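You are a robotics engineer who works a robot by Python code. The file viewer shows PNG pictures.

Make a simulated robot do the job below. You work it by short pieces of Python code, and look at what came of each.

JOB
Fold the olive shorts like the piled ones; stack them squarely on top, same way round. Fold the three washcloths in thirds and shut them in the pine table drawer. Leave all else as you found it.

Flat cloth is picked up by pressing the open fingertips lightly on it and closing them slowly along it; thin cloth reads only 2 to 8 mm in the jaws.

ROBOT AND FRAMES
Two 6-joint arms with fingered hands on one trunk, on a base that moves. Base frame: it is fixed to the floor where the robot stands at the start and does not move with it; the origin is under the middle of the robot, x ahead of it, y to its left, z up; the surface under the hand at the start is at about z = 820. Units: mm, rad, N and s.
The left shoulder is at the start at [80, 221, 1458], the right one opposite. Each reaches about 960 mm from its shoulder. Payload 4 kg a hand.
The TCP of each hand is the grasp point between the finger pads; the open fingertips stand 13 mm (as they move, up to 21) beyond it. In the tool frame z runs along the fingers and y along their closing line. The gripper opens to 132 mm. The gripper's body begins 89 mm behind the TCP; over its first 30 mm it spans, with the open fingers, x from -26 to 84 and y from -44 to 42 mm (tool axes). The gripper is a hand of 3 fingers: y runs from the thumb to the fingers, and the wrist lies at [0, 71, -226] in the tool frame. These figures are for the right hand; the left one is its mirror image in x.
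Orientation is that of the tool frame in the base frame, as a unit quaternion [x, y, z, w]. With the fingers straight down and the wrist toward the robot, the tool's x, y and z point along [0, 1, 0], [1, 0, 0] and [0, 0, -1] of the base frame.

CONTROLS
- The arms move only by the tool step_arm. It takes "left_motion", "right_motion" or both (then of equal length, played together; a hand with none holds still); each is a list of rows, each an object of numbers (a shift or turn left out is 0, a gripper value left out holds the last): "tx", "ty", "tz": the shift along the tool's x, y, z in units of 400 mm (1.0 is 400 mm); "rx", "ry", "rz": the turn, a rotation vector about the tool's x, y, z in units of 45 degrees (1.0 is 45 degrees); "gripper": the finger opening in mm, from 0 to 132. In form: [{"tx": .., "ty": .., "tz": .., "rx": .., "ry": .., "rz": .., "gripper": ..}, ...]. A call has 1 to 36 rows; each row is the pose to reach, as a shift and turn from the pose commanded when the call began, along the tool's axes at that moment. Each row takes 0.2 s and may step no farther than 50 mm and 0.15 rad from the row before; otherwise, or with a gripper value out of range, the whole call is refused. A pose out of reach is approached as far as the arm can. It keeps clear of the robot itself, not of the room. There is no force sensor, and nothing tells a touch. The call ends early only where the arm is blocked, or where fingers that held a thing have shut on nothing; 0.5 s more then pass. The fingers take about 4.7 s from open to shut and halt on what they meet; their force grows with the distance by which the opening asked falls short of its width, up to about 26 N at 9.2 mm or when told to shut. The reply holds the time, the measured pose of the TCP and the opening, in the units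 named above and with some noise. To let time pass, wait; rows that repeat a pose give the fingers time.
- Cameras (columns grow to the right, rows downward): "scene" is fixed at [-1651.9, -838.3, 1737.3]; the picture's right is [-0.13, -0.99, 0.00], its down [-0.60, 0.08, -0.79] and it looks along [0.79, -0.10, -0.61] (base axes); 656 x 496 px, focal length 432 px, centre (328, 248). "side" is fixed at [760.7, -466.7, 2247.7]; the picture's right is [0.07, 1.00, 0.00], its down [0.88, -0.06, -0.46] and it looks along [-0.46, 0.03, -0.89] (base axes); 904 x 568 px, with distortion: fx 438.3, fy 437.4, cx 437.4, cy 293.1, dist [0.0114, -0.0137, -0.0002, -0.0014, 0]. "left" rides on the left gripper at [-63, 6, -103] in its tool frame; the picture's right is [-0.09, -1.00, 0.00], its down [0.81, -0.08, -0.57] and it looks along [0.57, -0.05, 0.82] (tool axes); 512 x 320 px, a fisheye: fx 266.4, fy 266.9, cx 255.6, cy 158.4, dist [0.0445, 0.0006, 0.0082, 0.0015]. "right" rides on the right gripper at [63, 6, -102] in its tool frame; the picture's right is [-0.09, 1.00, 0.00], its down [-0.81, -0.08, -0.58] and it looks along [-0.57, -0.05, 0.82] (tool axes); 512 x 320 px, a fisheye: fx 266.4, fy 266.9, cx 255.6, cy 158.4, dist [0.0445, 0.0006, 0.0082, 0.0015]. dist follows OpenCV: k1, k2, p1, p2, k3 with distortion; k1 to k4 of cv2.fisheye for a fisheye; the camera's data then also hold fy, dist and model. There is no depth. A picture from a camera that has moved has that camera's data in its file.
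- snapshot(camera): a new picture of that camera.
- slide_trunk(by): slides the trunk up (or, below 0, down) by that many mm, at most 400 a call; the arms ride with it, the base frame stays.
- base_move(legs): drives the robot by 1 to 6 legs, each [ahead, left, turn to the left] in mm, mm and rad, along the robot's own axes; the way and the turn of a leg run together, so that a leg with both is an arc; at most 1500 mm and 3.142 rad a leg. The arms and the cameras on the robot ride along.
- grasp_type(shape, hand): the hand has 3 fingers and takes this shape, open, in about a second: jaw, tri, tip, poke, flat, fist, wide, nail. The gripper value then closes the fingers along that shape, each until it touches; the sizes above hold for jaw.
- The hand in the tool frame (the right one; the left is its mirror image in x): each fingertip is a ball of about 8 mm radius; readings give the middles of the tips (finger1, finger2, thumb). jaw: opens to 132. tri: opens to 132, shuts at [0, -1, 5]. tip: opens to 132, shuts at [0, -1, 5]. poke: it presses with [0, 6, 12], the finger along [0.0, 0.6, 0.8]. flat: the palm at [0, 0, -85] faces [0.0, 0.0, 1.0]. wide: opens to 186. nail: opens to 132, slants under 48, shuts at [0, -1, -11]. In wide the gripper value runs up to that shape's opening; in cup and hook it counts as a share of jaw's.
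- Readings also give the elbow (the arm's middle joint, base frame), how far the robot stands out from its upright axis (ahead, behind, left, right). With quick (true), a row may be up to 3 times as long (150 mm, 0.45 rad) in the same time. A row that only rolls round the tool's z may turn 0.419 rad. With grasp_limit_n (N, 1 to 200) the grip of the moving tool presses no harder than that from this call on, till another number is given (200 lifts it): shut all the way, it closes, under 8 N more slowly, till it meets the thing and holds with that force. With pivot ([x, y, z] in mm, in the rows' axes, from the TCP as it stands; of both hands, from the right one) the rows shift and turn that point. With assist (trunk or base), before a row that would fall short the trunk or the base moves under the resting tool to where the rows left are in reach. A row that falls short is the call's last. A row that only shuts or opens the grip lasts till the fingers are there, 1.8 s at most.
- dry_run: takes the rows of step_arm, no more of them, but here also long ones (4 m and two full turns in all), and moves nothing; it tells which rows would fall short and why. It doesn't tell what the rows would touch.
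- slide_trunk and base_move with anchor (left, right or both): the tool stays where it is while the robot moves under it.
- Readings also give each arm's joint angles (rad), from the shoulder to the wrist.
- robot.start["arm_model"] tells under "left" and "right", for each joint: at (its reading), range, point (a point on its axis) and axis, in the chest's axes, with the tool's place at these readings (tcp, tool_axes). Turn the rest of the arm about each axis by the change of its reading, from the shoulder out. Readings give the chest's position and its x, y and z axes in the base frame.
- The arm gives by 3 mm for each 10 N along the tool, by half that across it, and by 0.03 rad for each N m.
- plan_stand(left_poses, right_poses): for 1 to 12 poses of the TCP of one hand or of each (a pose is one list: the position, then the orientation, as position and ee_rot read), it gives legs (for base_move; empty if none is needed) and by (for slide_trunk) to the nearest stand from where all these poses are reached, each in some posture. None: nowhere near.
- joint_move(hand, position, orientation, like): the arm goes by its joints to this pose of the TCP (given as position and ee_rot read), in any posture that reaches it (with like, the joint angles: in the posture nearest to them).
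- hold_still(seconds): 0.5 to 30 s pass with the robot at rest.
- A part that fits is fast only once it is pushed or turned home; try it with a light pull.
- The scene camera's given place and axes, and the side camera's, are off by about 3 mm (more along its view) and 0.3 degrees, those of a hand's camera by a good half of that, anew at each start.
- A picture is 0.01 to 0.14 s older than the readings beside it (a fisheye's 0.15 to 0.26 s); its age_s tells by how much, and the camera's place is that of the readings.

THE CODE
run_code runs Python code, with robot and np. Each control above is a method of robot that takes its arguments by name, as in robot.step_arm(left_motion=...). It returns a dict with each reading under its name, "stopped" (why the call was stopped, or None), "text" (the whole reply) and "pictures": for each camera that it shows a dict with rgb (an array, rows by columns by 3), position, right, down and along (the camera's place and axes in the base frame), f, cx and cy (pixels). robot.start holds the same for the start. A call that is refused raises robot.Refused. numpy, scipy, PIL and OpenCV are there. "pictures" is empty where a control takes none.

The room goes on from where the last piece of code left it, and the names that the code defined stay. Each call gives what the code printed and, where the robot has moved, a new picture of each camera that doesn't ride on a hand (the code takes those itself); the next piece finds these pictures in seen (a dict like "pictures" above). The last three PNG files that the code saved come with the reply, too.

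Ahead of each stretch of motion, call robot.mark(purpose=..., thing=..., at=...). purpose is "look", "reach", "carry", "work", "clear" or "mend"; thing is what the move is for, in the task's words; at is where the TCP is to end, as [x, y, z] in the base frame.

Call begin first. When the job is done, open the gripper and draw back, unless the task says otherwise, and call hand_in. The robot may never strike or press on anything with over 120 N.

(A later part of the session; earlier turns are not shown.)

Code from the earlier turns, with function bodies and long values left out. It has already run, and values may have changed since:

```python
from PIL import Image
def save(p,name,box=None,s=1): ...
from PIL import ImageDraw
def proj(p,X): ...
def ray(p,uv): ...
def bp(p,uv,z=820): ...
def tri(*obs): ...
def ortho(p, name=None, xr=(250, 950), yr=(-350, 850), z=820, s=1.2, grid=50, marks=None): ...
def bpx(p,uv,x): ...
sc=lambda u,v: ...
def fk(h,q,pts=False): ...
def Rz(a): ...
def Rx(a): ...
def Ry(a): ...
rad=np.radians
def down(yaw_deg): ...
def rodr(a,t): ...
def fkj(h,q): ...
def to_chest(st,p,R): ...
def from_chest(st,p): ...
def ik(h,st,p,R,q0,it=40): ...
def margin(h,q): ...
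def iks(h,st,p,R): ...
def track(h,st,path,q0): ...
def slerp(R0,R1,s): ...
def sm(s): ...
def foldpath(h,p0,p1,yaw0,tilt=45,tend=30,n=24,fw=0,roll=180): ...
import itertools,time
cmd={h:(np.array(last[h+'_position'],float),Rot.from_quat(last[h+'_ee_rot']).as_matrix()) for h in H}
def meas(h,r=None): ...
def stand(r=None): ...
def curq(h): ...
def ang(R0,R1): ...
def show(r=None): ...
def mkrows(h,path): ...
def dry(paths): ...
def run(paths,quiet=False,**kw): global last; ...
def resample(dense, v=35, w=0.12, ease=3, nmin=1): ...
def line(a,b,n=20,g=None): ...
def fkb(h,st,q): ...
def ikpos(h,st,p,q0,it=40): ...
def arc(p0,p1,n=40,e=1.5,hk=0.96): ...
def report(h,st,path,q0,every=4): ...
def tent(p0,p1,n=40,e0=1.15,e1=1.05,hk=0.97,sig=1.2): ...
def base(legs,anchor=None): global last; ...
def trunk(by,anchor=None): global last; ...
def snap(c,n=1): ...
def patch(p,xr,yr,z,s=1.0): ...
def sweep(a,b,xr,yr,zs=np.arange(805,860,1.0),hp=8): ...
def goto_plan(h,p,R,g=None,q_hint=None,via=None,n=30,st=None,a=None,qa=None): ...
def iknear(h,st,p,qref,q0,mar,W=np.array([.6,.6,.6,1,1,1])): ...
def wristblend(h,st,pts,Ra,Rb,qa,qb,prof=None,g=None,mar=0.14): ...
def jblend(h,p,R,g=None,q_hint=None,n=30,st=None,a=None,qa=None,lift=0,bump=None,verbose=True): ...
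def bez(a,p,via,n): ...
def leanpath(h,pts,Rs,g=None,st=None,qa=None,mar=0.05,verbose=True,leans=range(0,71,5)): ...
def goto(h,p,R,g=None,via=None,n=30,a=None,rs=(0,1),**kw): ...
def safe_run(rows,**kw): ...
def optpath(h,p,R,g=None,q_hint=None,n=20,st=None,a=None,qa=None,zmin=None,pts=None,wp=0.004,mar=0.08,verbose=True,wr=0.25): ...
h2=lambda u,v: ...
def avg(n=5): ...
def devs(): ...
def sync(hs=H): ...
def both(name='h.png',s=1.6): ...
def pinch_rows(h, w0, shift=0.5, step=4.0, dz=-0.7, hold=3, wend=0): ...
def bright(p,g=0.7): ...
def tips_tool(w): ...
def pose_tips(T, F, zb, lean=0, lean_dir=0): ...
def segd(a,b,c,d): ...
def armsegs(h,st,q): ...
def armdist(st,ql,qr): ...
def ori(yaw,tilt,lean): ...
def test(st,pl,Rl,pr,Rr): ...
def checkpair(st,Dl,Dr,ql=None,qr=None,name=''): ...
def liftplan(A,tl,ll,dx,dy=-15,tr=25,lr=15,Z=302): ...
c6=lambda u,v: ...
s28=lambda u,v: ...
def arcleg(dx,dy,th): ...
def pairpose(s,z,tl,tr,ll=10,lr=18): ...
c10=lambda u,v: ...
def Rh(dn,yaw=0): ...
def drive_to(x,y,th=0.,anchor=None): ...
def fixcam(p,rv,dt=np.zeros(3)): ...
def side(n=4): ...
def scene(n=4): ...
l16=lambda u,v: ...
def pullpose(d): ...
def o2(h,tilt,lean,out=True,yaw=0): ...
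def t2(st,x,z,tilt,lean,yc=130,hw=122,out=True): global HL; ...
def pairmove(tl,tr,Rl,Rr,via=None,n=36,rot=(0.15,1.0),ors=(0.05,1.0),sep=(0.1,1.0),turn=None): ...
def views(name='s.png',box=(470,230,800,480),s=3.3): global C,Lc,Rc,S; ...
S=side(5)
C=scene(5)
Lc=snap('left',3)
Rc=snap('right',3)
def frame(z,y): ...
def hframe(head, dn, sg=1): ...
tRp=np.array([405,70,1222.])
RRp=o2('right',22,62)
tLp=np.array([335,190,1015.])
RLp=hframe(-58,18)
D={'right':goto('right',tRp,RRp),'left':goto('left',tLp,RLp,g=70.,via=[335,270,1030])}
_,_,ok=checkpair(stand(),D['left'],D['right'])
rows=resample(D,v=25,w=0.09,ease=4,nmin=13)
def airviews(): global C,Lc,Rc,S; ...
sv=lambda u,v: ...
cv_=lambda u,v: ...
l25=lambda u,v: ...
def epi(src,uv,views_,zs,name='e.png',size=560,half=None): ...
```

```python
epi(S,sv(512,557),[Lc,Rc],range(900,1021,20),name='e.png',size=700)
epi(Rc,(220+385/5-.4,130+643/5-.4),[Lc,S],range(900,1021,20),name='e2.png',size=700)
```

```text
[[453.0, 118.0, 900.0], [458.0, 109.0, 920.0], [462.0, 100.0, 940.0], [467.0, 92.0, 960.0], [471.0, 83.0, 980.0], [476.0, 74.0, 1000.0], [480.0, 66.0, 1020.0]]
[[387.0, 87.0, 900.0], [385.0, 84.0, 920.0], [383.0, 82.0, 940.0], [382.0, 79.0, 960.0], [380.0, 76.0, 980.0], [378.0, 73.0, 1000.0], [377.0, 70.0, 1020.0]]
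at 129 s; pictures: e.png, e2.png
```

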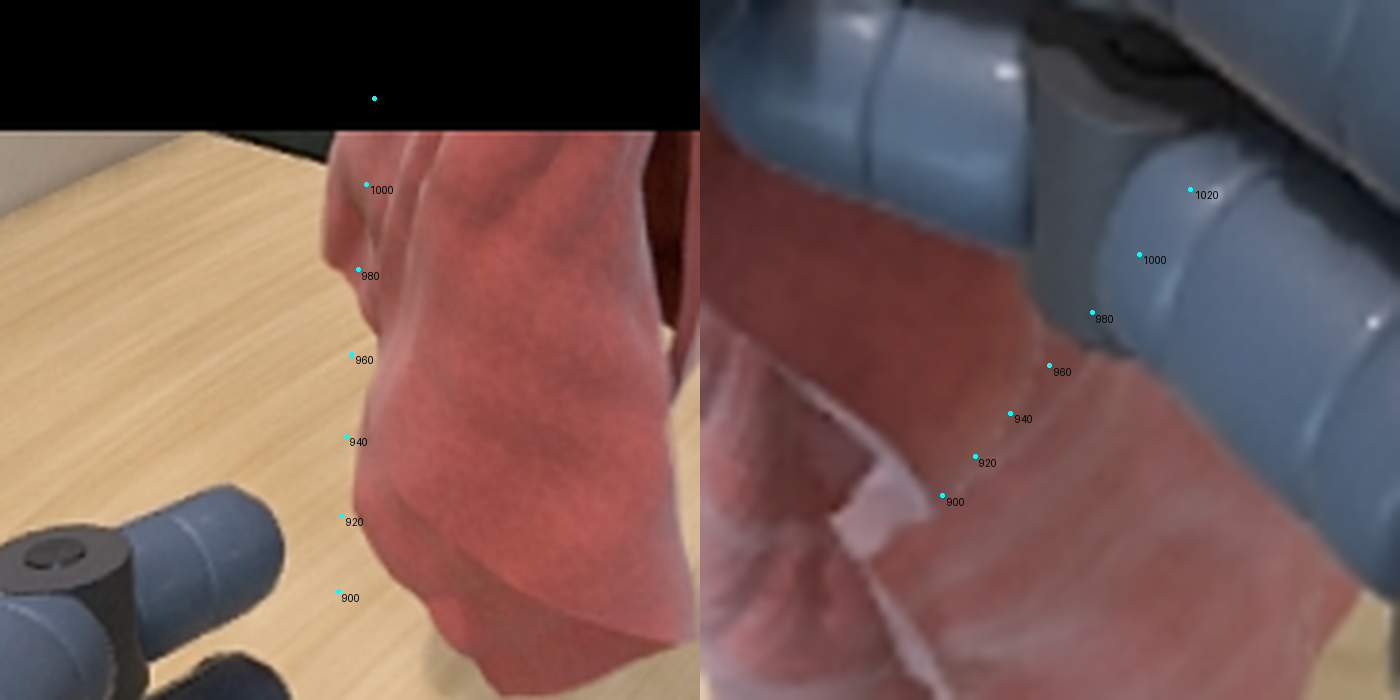

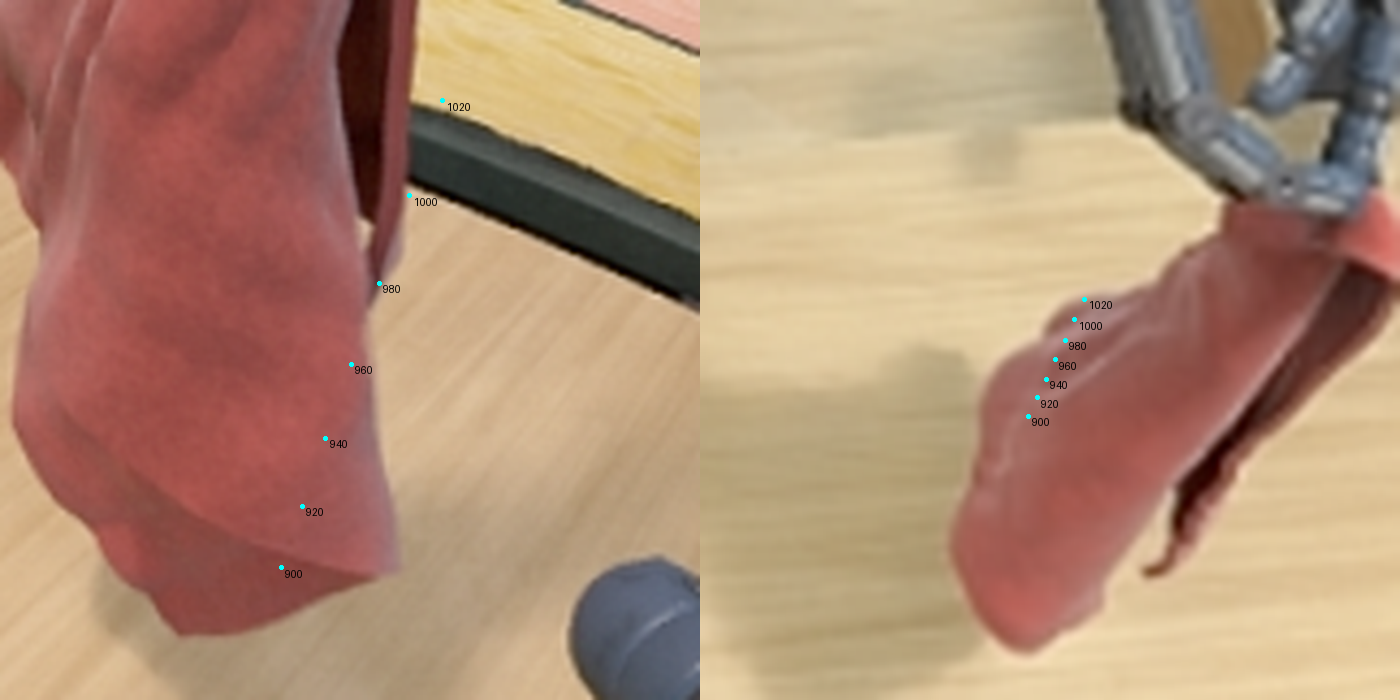

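```python
st=stand(); pR0,RR0=cmd['right']; rel=np.array([62,21,-257.])
for psi,pos in itertools.product((30,45,60),([330,130,1232],[350,180,1232],[320,220,1232])):
    RRn=Rz(rad(psi))@RR0; qr,er=ik('right',st,pos,RRn,curq('right'),80); P1=np.array(pos)+Rz(rad(psi))@rel; s=f'{psi} {pos} R e{er:.2f} m{margin("right",qr).min():.2f}'
    for off,dn in ((15,30),(25,35)):
        RL=hframe(160+psi+off,dn,-1); ql,el=ik('left',st,P1+[0,0,20]-RL[:,2]*60,RL,[0,0.3,1.3,1.2,-1.5,1.8],80)
        s+=f' | L{off},{dn} e{el:.2f} m{margin("left",ql).min():.2f} d{armdist(st,ql,qr):.0f} {ql}'
    print(s)
```

```text
30 [330, 130, 1232] R e0.00 m0.10 | L15,30 e0.10 m0.08 d222 [-0.11  1.06  0.12  1.1  -1.64  2.33] | L25,35 e0.00 m0.37 d231 [-0.08  0.76  0.74  1.11 -1.62  2.63]
30 [350, 180, 1232] R e0.00 m0.20 | L15,30 e0.14 m0.05 d213 [-0.03  1.09  0.08  1.06 -1.69  2.28] | L25,35 e0.00 m0.37 d231 [ 0.    0.88  0.53  1.1  -1.64  2.5 ]
30 [320, 220, 1232] R e0.00 m0.27 | L15,30 e0.06 m0.09 d215 [ 0.03  1.05  0.13  1.05 -1.75  2.27] | L25,35 e0.00 m0.24 d231 [ 0.07  0.71  0.84  1.1  -1.76  2.6 ]
45 [330, 130, 1232] R e0.11 m0.00 | L15,30 e0.00 m0.29 d243 [-0.03  0.67  0.85  1.17 -1.62  2.72] | L25,35 e0.00 m0.11 d237 [-0.01  0.49  1.21  1.1  -1.53  2.89]
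45 [350, 180, 1232] R e0.01 m0.00 | L15,30 e0.00 m0.35 d237 [ 0.05  0.77  0.66  1.16 -1.66  2.61] | L25,35 e0.00 m0.19 d231 [ 0.07  0.56  1.1   1.12 -1.59  2.82]
45 [320, 220, 1232] R e0.00 m0.07 | L15,30 e0.00 m0.24 d237 [ 0.12  0.64  0.9   1.16 -1.76  2.68] | L25,35 e0.00 m0.17 d231 [ 0.15  0.48  1.23  1.13 -1.68  2.83]
60 [330, 130, 1232] R e0.37 m0.00 | L15,30 e0.00 m0.05 d262 [ 0.03  0.4   1.29  1.16 -1.5   2.96] | L25,35 e0.10 m0.00 d259 [ 0.03  0.27  1.55  1.04 -1.4   3.  ]
60 [350, 180, 1232] R e0.27 m0.00 | L15,30 e0.00 m0.12 d251 [ 0.12  0.48  1.18  1.18 -1.57  2.88] | L25,35 e0.02 m0.00 d246 [ 0.13  0.33  1.46  1.07 -1.46  3.  ]
60 [320, 220, 1232] R e0.17 m0.00 | L15,30 e0.00 m0.11 d246 [ 0.2   0.4   1.29  1.18 -1.66  2.89] | L25,35 e0.01 m0.00 d239 [ 0.22  0.27  1.55  1.09 -1.56  3.  ]
at 129 s; pictures: none, as the robot has not moved
```

```python
pos=np.array([338,172,1232.]); RRn=Rz(rad(35))@RR0; P1=pos+Rz(rad(35))@rel; RL=hframe(220,35,-1); pre=P1+[0,0,20]-RL[:,2]*72
n=36; dL=goto('left',pre,RL,g=46.,via=[385,350,1030],n=n); dR0=goto('right',pos,RRn,n=n)
dR=[dR0[int(round(n*sm((i/n-0.15)/0.85)))] for i in range(n+1)]
_,_,ok=checkpair(stand(),dL,dR); print(pre,min(np.linalg.norm((a[0]-b[0])[:2]) for a,b in zip(dL,dR)))
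rows=resample({'left':dL,'right':dR},v=25,w=0.11,ease=4); print(len(rows['left']))
if ok and safe_run(rows):
    time.sleep(1.5); airviews()
```

```text
left lean 0 err 0.001 q [ 0.02  0.72  0.84  1.11 -1.65  2.67] margins [1.77 1.17 0.84 1.5  0.21 0.41] OK
right lean 0 err 0.000 q [ 0.06  0.23  2.11  1.57 -1.89  1.19] margins [1.7  1.27 0.34 1.31 0.13 1.75] OK
 errL 0.001 errR 0.001 marL [1.77 1.15 0.81 1.5  0.21 0.33] marR [1.7  1.27 0.33 1.29 0.11 1.74] dist 231
[ 421.92  262.67 1036.3 ] 123.5514907798487
27
t 136.4 stopped: None stand [-184.4  203.    -0.  1463.2]
  left [ 421.9  264.  1035.4] dev [-0.02  1.33 -0.9 ] ang 0.005 w 45.1 q [ 0.02  0.73  0.82  1.11 -1.65  2.66] tips [[-12.3, 31.3, 4.5], [11.7, 30.5, 5.2], [0.1, -32.0, 4.2]]
  right [ 337.7  173.7 1231.6] dev [-0.3  1.7 -0.4] ang 0.007 w 6.4 q [ 0.06  0.23  2.11  1.56 -1.89  1.19] tips [[12.1, 4.9, 3.4], [-12.2, 5.5, 2.9], [-0.3, -5.0, -0.7]]
at 138 s; pictures: scene, side, s.png, l.png, r.png
```

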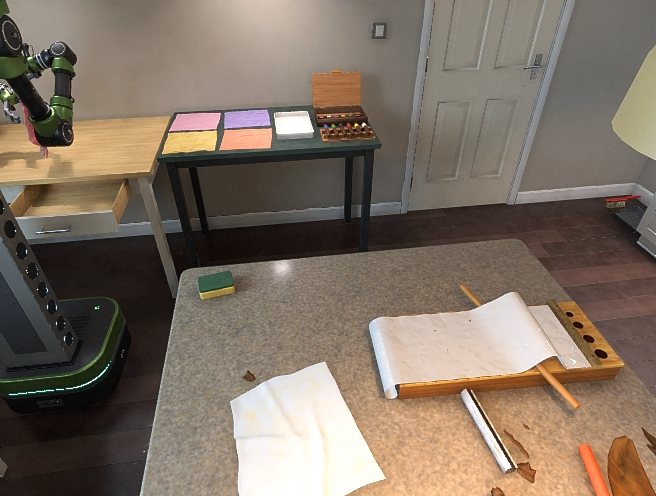

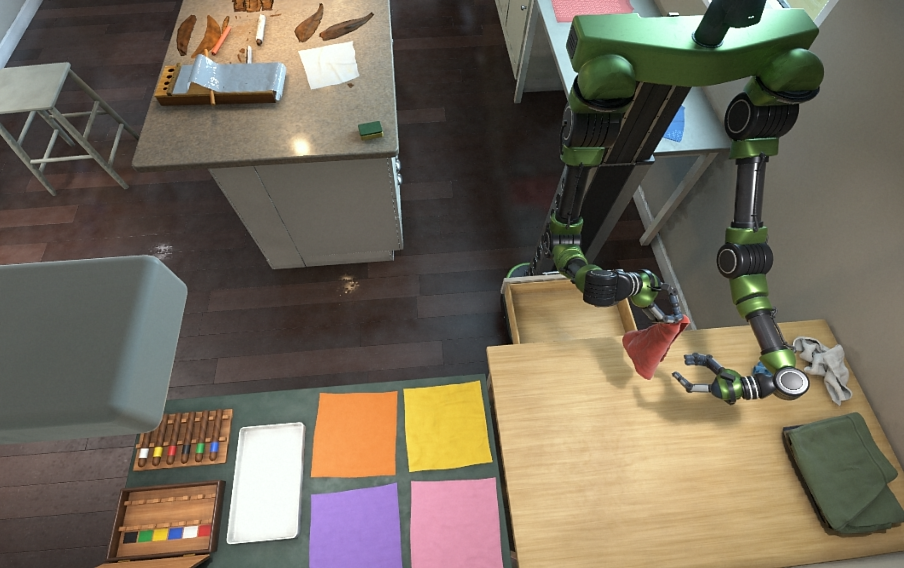

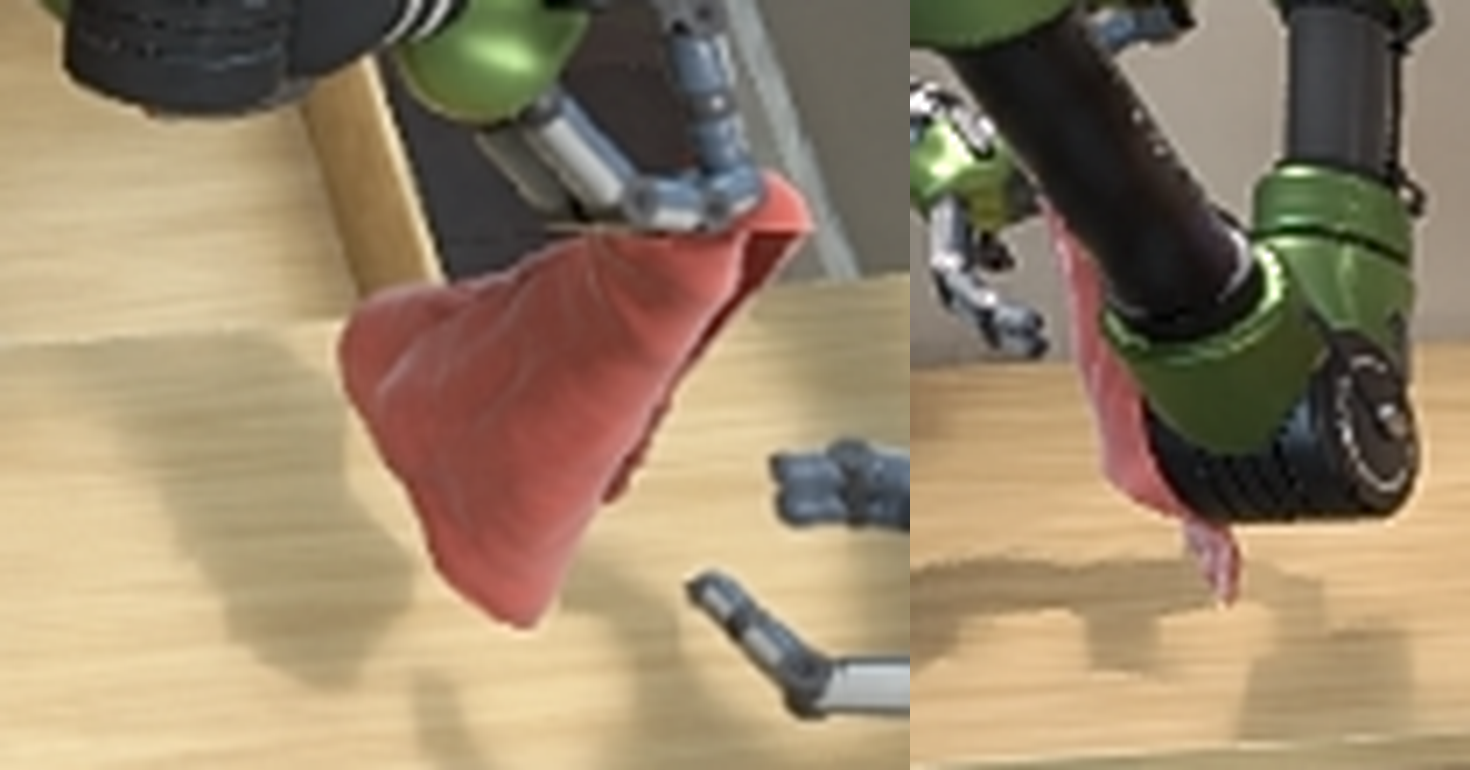

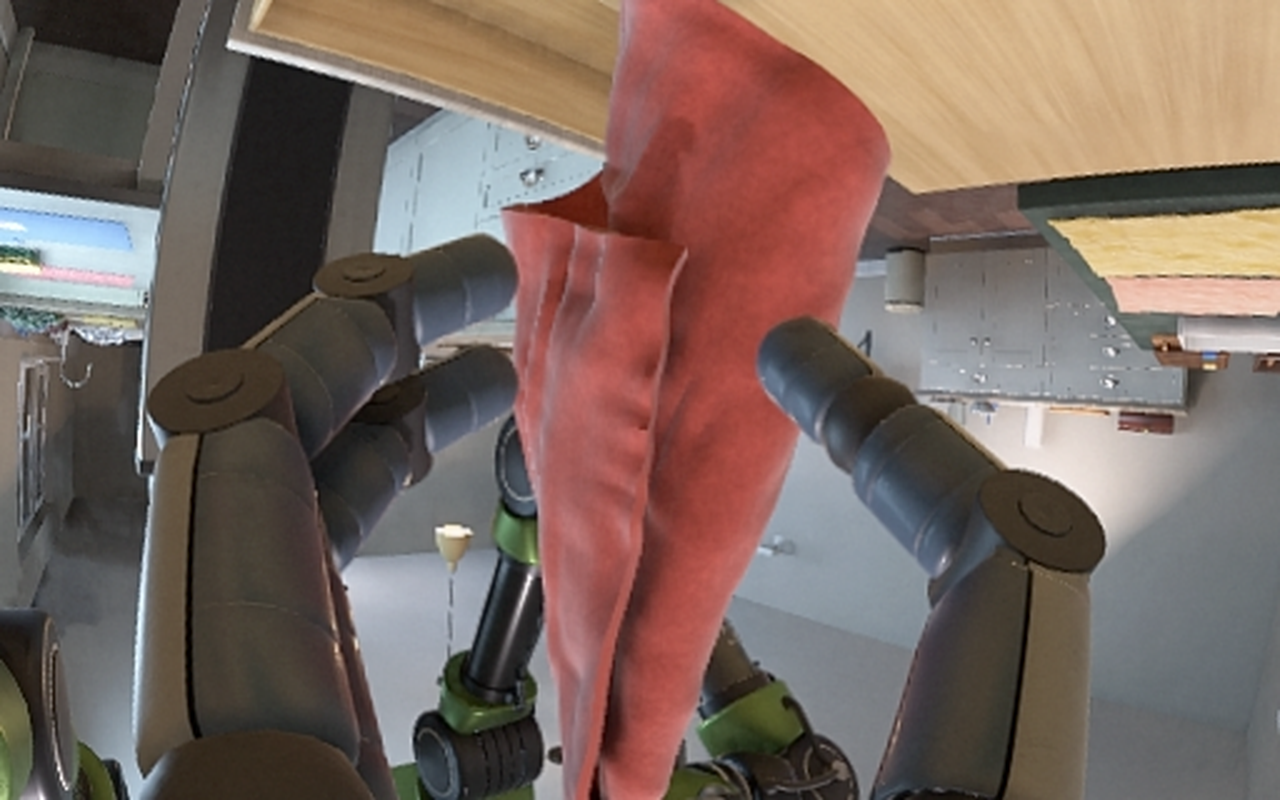

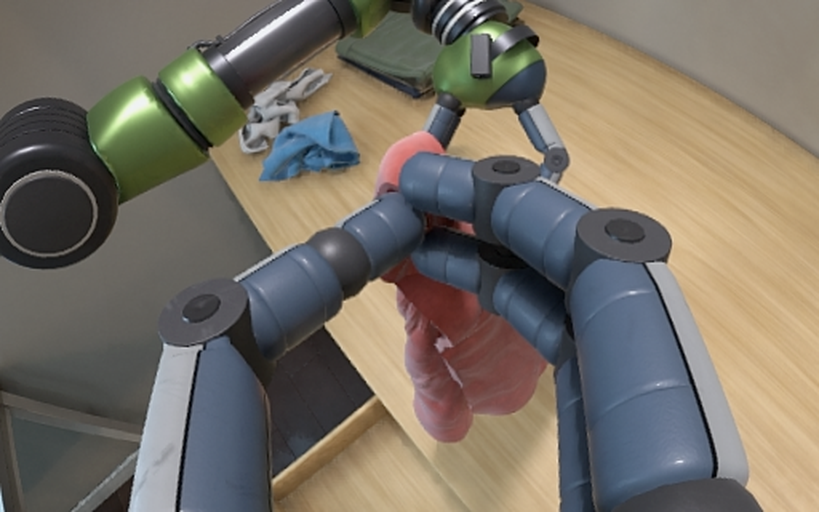

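```python
print(tri((Lc,l25(688,248)),(S,sv(608,502))))
d=ray(Lc,l25(688,248))
for t in range(140,220,10):
    X=Lc['position']+d*t; print(t,X.round(),'rel back-turned',(Rz(-rad(35))@(X-cmd['right'][0])).round(), 'side px',((proj(S,X)[0]-airviews.sb+.43)*7).round())
print('edge dirs',[ (Lc['position']+ray(Lc,l25(*uv))*170).round() for uv in [(670,300),(655,400),(640,520),(575,225),(503,210)]])
print(cmd['left'][1].round(2),Lc['position'])
```

```text
(array([ 391.1 ,  223.26, 1004.27]), [1.5174857434841442, 1.517485743484043])
140 [ 416.  248. 1012.] rel back-turned [ 107.   17. -220.] side px [690. 553.]
150 [ 409.  241. 1009.] rel back-turned [  98.   15. -223.] side px [666. 540.]
160 [ 403.  234. 1007.] rel back-turned [  88.   13. -225.] side px [642. 527.]
170 [ 396.  226. 1005.] rel back-turned [  79.   11. -227.] side px [618. 515.]
180 [ 389.  219. 1003.] rel back-turned [  69.    9. -229.] side px [594. 503.]
190 [ 383.  212. 1000.] rel back-turned [  60.    8. -232.] side px [571. 491.]
200 [376. 205. 998.] rel back-turned [  50.    6. -234.] side px [547. 478.]
210 [369. 198. 996.] rel back-turned [  41.    4. -236.] side px [524. 466.]
edge dirs [array([ 392.,  227., 1018.]), array([ 389.,  227., 1044.]), array([ 390.,  230., 1074.]), array([ 378.,  249., 1001.]), array([ 368.,  264., 1000.])]
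[[-0.44 -0.64 -0.63]
 [-0.37  0.77 -0.53]
 [ 0.82  0.   -0.57]] [ 510.5  346.  1043.7]
at 138 s; pictures: none, as the robot has not moved
```

```python
RL=hframe(205,37,-1); E=np.array([386,220,1023.]); fwd=np.array([np.cos(rad(205)),np.sin(rad(205)),0])
tgt=E+fwd*13+RL[:,1]*13
d=goto('left',tgt,RL,g=38.,via=tgt-RL[:,2]*42,rs=(0,0.7)); rows=resample({'left':d},v=14,w=0.06)
if leanpath.ok and safe_run(rows):
    time.sleep(0.7); airviews()
```

```text
left lean 0 err 0.000 q [-0.09  0.67  0.92  1.08 -1.78  2.6 ] margins [1.78 1.43 0.8  1.75 0.22 0.34] OK
t 140.4 stopped: None stand [-184.4  203.    -0.  1463.2]
  left [ 368.3  227.  1022.6] dev [-0.42  0.71 -0.4 ] ang 0.002 w 38.1 q [-0.09  0.68  0.9   1.08 -1.78  2.59] tips [[-12.3, 27.3, 5.0], [12.1, 27.1, 6.4], [0.1, -28.4, 3.5]]
  right [ 337.8  173.4 1231.6] dev [-0.2  1.4 -0.4] ang 0.007 w 6.4 q [ 0.06  0.24  2.11  1.56 -1.89  1.19] tips [[12.1, 4.9, 3.4], [-12.2, 5.5, 2.9], [-0.3, -5.0, -0.7]]
at 142 s; pictures: scene, side, s.png, l.png, r.png
```

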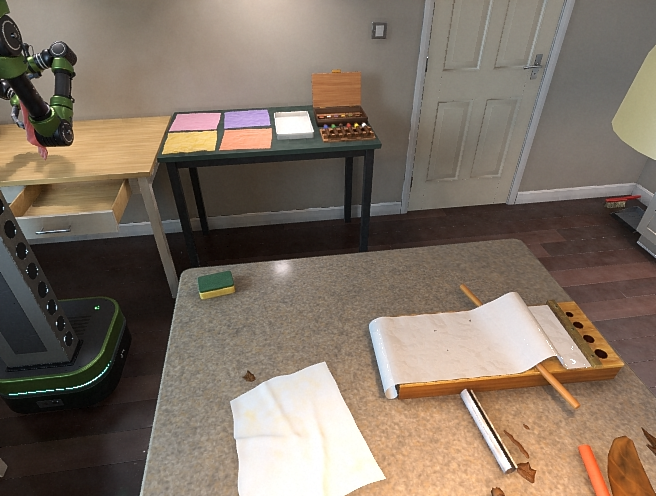

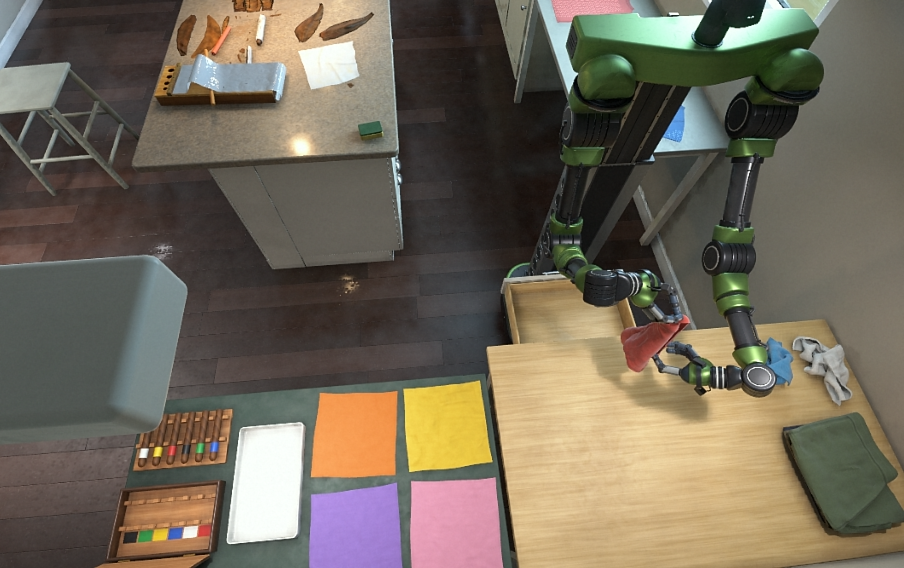

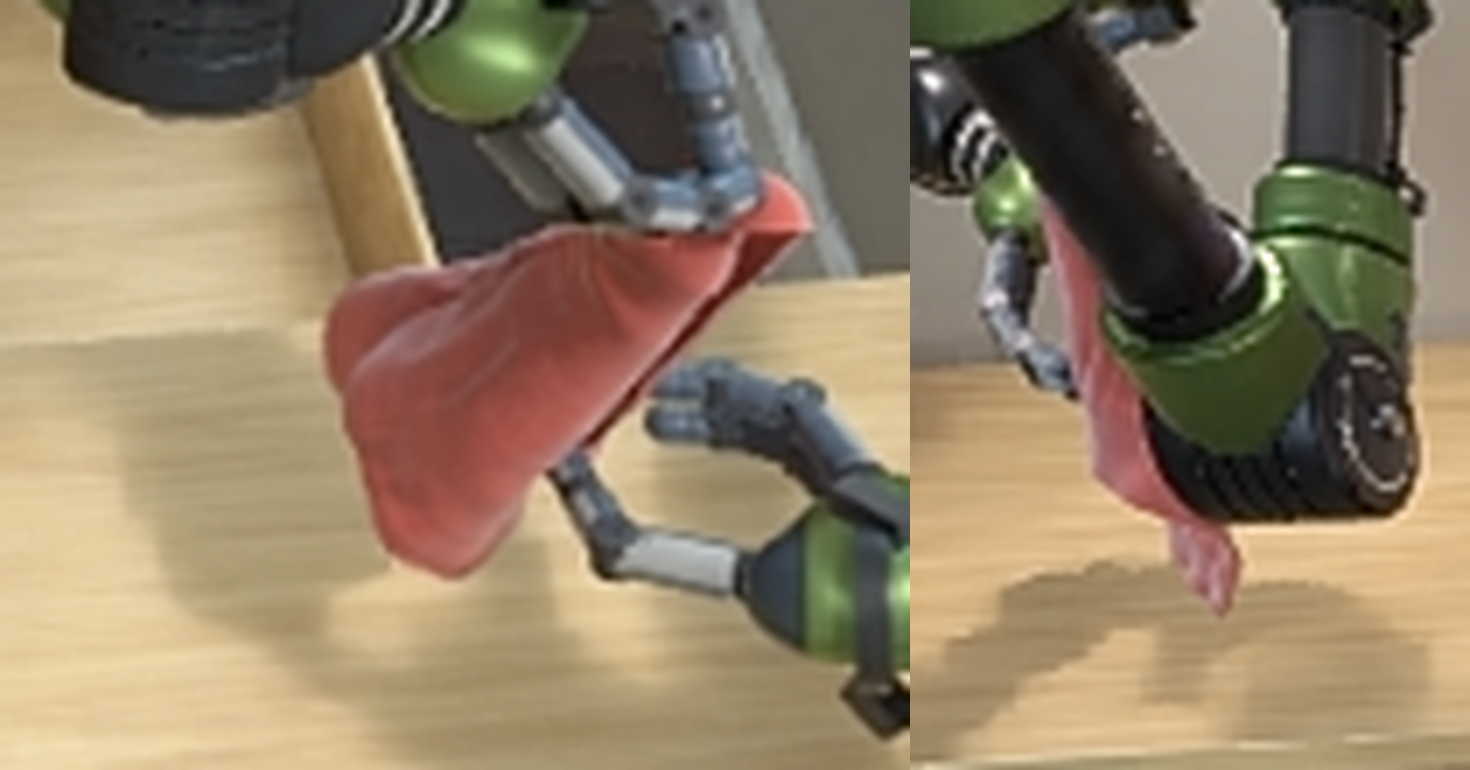

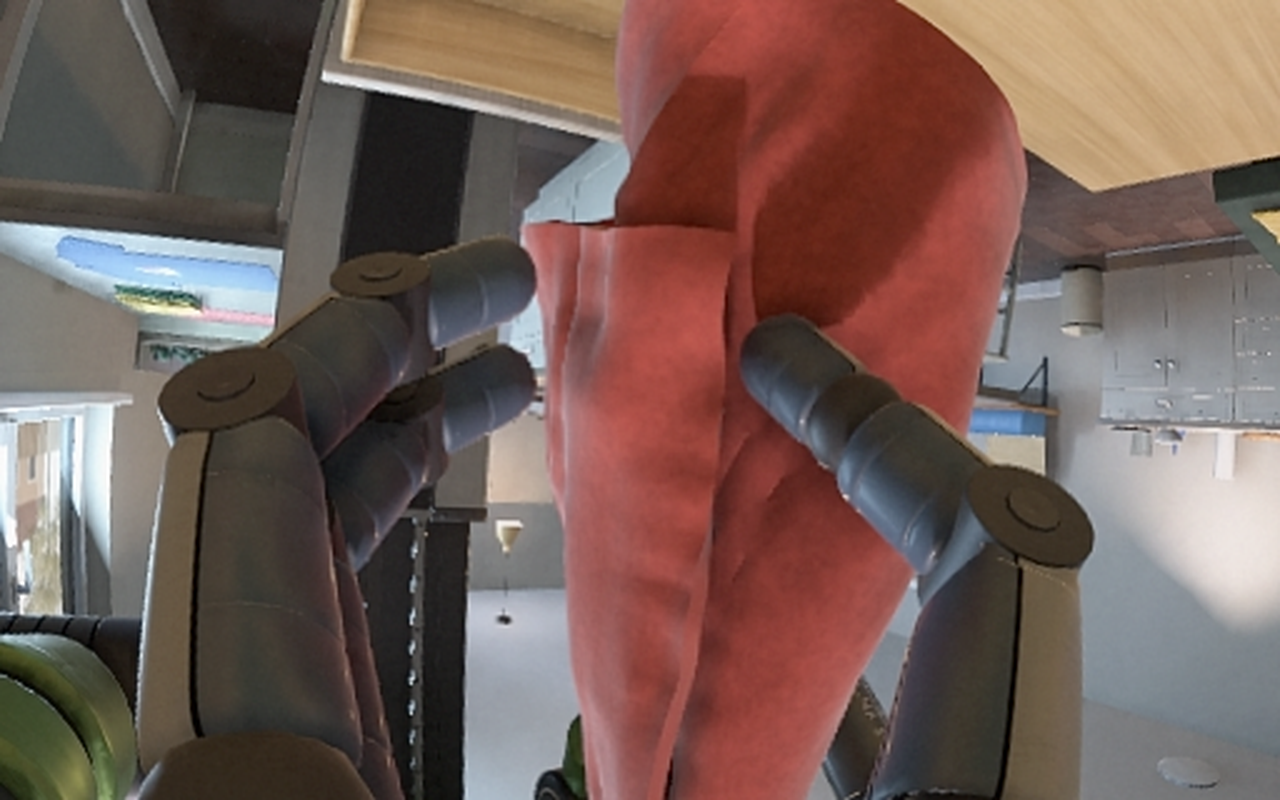

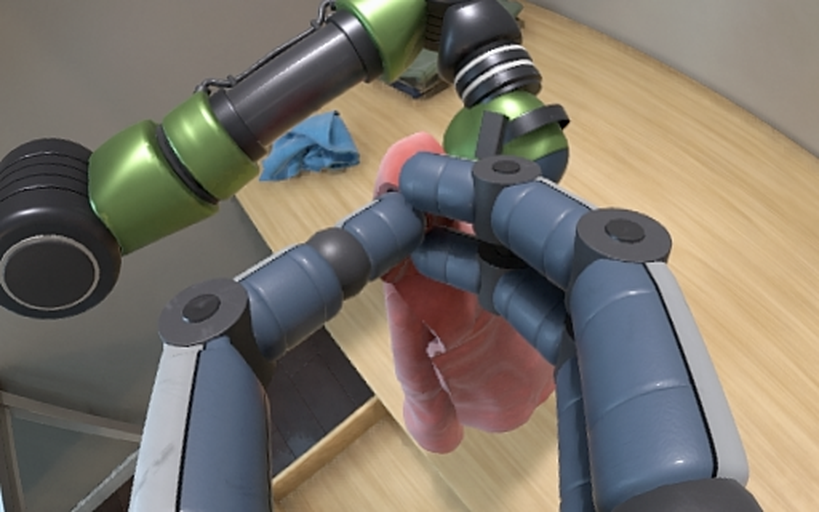

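```python
import inspect
show()
```

```text
t 140.4 stopped: None stand [-184.4  203.    -0.  1463.2]
  left [ 368.3  227.  1022.6] dev [-0.42  0.71 -0.4 ] ang 0.002 w 38.1 q [-0.09  0.68  0.9   1.08 -1.78  2.59] tips [[-12.3, 27.3, 5.0], [12.1, 27.1, 6.4], [0.1, -28.4, 3.5]]
  right [ 337.8  173.4 1231.6] dev [-0.2  1.4 -0.4] ang 0.007 w 6.4 q [ 0.06  0.24  2.11  1.56 -1.89  1.19] tips [[12.1, 4.9, 3.4], [-12.2, 5.5, 2.9], [-0.3, -5.0, -0.7]]
at 142 s; pictures: none, as the robot has not moved
```

```python
airviews()
print(cmd['left'], Lc['position'])
for t in tips_tool(38): 
    t=t*np.array([-1,1,1]); w=cmd['left'][0]+cmd['left'][1]@t; print(w.round(1), (proj(Lc,w)*2.5).round())
```

```text
(array([ 368.72,  226.29, 1023.  ]), array([[-0.55, -0.42, -0.72],
       [-0.25,  0.91, -0.34],
       [ 0.8 , -0.  , -0.6 ]])) [ 474.7  283.2 1034.6]
[ 360.1  252.1 1010.3] [[500. 272.]]
[ 347.   246.  1029.5] [[503. 383.]]
[ 377.5  200.  1020.6] [[787. 356.]]
at 142 s; pictures: s.png, l.png, r.png
```

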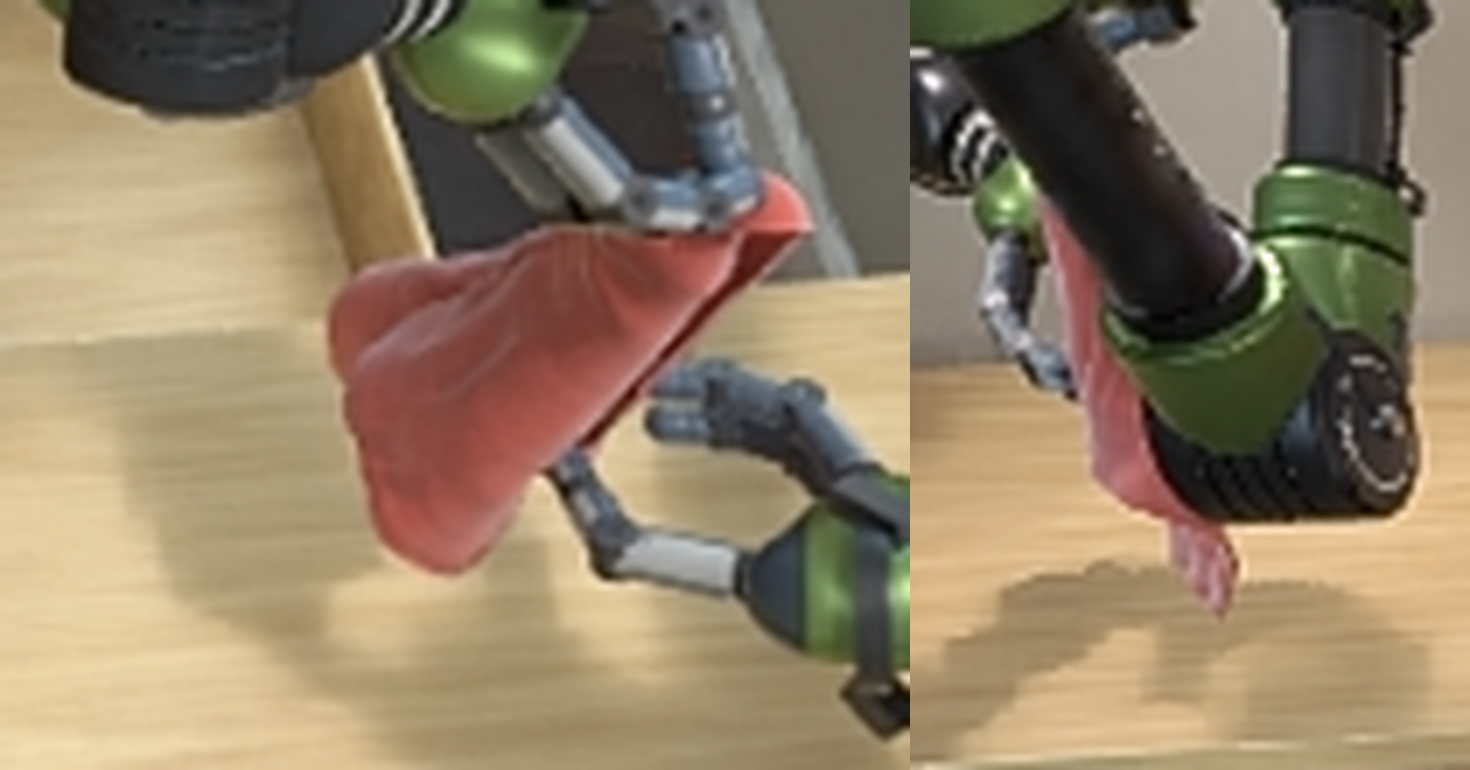

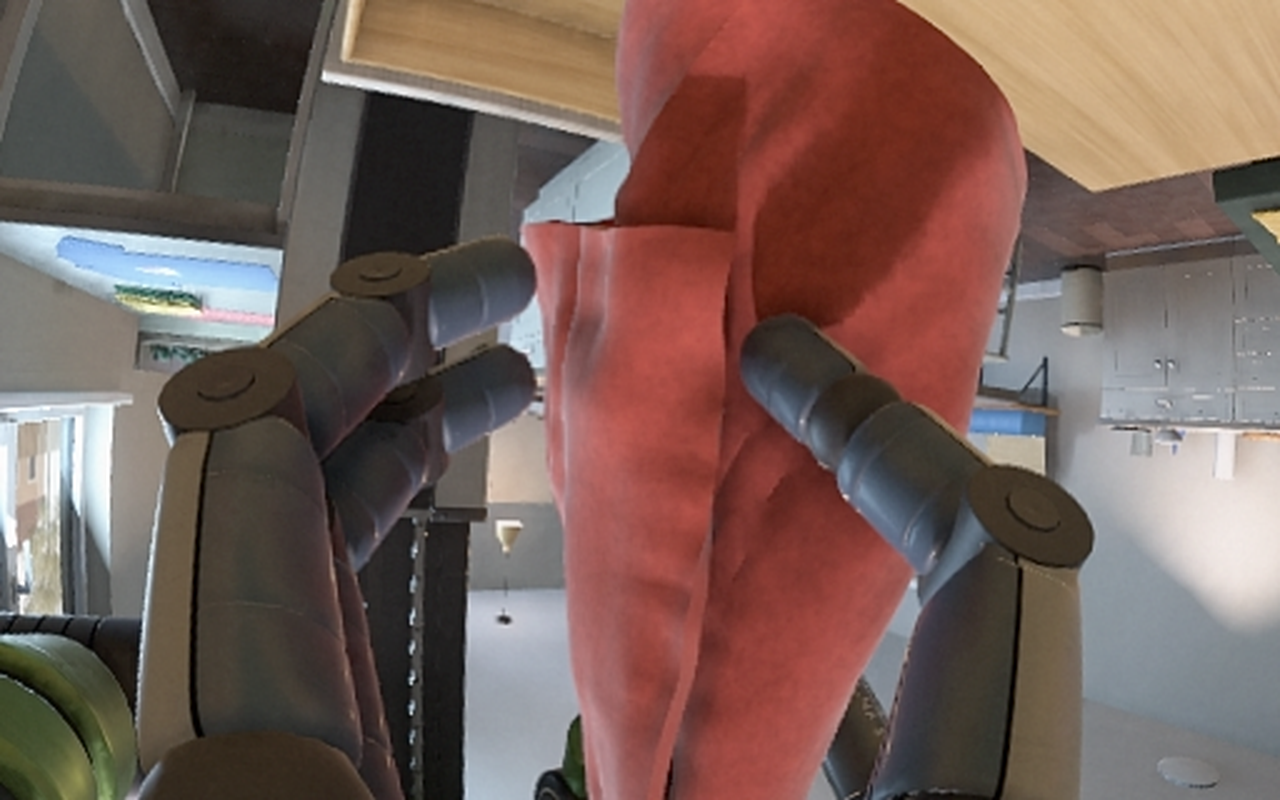

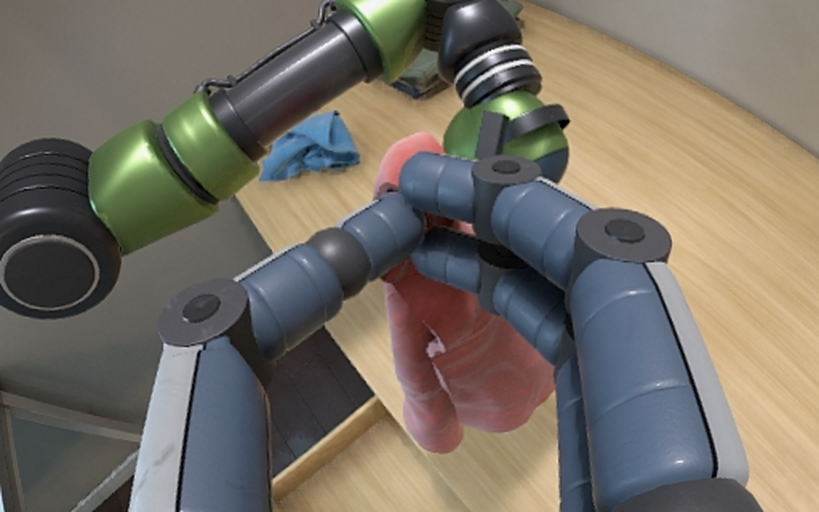

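```python
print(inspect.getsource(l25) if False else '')
def toolc(h,P): return (cmd[h][1].T@(np.array(P)-cmd[h][0])).round(1)
for nm,uv in [('corner',(735,230)),('edge_mid',(722,400)),('edge_hi',(690,650)),('hem_left',(527,225))]:
    u=np.array(uv)/2.5-0.3; d=ray(Lc,u)
    print(nm)
    for s in (110,120,130,140,150,160,170):
        P=Lc['position']+d*s; q=(proj(S,P)[0]-np.array(airviews.sb)+.5)*7
        print('   ',s,P.round(),toolc('left',P),q.round())
a=Image.fromarray(bright(S,.7)['rgb']); x0,y0=airviews.sb
a.crop((x0+65,y0+25,x0+125,y0+85)).resize((900,900),Image.BICUBIC).save('s.png')
```

```text
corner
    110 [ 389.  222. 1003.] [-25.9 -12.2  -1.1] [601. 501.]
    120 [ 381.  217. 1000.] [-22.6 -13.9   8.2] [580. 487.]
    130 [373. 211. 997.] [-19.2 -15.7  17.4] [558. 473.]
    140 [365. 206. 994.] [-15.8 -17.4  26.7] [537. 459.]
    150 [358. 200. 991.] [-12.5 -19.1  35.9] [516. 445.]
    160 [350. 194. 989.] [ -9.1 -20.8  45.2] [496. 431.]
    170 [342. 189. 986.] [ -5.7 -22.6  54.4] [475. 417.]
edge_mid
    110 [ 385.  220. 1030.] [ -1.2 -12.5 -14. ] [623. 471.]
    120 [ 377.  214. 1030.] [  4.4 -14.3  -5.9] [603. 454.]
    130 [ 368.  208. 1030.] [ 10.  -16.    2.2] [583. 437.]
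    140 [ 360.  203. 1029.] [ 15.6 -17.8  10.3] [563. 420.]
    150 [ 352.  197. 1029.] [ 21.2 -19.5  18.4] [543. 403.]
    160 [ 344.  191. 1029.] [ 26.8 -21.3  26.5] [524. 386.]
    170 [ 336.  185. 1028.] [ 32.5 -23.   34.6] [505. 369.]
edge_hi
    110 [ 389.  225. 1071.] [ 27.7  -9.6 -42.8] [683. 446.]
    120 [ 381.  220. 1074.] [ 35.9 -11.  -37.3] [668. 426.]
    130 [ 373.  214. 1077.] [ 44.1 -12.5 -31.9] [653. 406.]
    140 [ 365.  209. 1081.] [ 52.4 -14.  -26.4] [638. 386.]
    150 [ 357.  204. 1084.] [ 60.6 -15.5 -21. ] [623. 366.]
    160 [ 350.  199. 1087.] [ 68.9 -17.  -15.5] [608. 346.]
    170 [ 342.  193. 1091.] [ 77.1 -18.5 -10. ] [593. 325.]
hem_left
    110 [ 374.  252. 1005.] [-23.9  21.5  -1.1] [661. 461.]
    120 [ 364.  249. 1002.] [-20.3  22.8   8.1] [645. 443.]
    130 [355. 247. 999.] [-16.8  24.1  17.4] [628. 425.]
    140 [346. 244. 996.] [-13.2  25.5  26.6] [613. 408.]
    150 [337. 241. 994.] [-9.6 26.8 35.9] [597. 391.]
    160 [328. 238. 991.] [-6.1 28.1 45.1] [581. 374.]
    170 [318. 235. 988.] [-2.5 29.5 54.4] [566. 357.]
at 142 s; pictures: s.png
```

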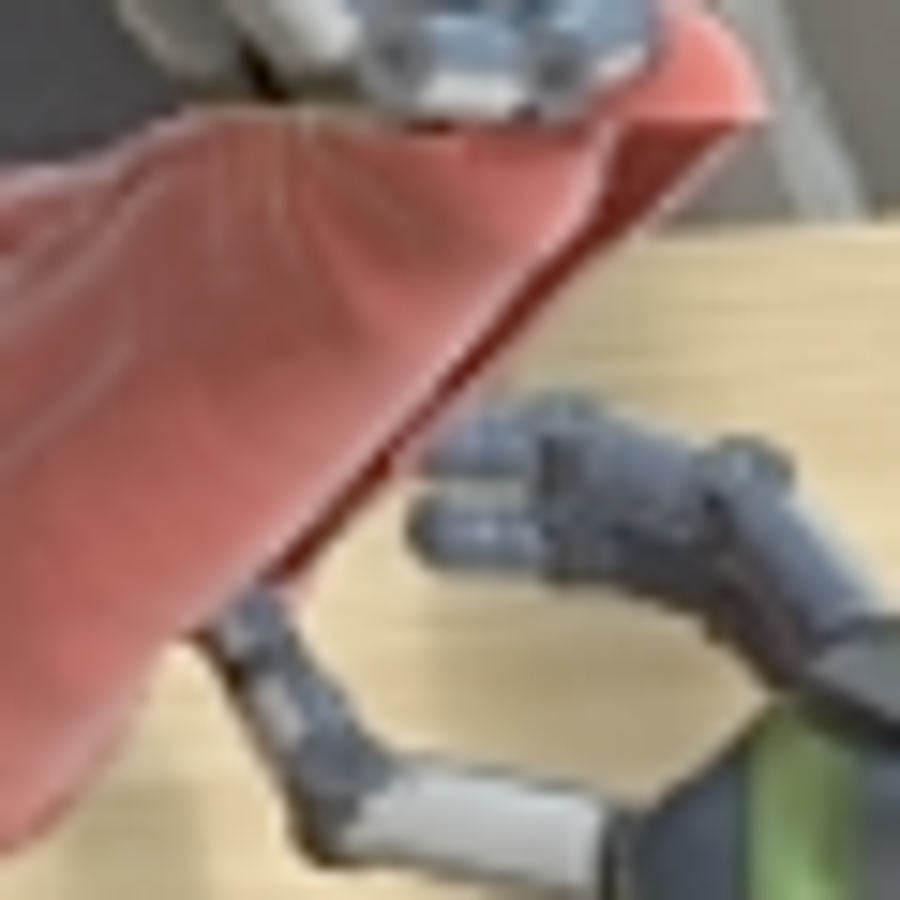

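```python
p0,RL=cmd['left']; hd=np.array([np.cos(rad(205)),np.sin(rad(205)),0]); lat=RL[:,1]
pe=p0+hd*21+np.array([0,0,-4.])
robot.mark(purpose='mend',thing='red washcloth',at=pe.round().tolist())
rows=[(p0+hd*4+[0,0,-1],RL,38.),(p0+hd*9+[0,0,-2],RL,38.),(p0+hd*13+[0,0,-3],RL,34.),(p0+hd*16+[0,0,-3.5],RL,30.),(p0+hd*18+[0,0,-4],RL,26.)]
safe_run({'left':rows}); airviews()
```

```text
t 143.3 stopped: None stand [-184.4  203.    -0.  1463.2]
  left [ 351.9  219.6 1018.9] dev [-0.51  0.92 -0.1 ] ang 0.002 w 16.0 q [-0.11  0.62  0.99  1.09 -1.78  2.62] tips [[-12.0, 12.0, 3.5], [11.7, 10.5, 3.2], [0.3, -9.9, 1.1]]
  right [ 337.8  173.4 1231.6] dev [-0.2  1.4 -0.4] ang 0.007 w 6.4 q [ 0.06  0.24  2.11  1.56 -1.89  1.19] tips [[12.1, 4.9, 3.4], [-12.2, 5.5, 2.9], [-0.3, -5.0, -0.7]]
at 144 s; pictures: scene, side, s.png, l.png, r.png
```

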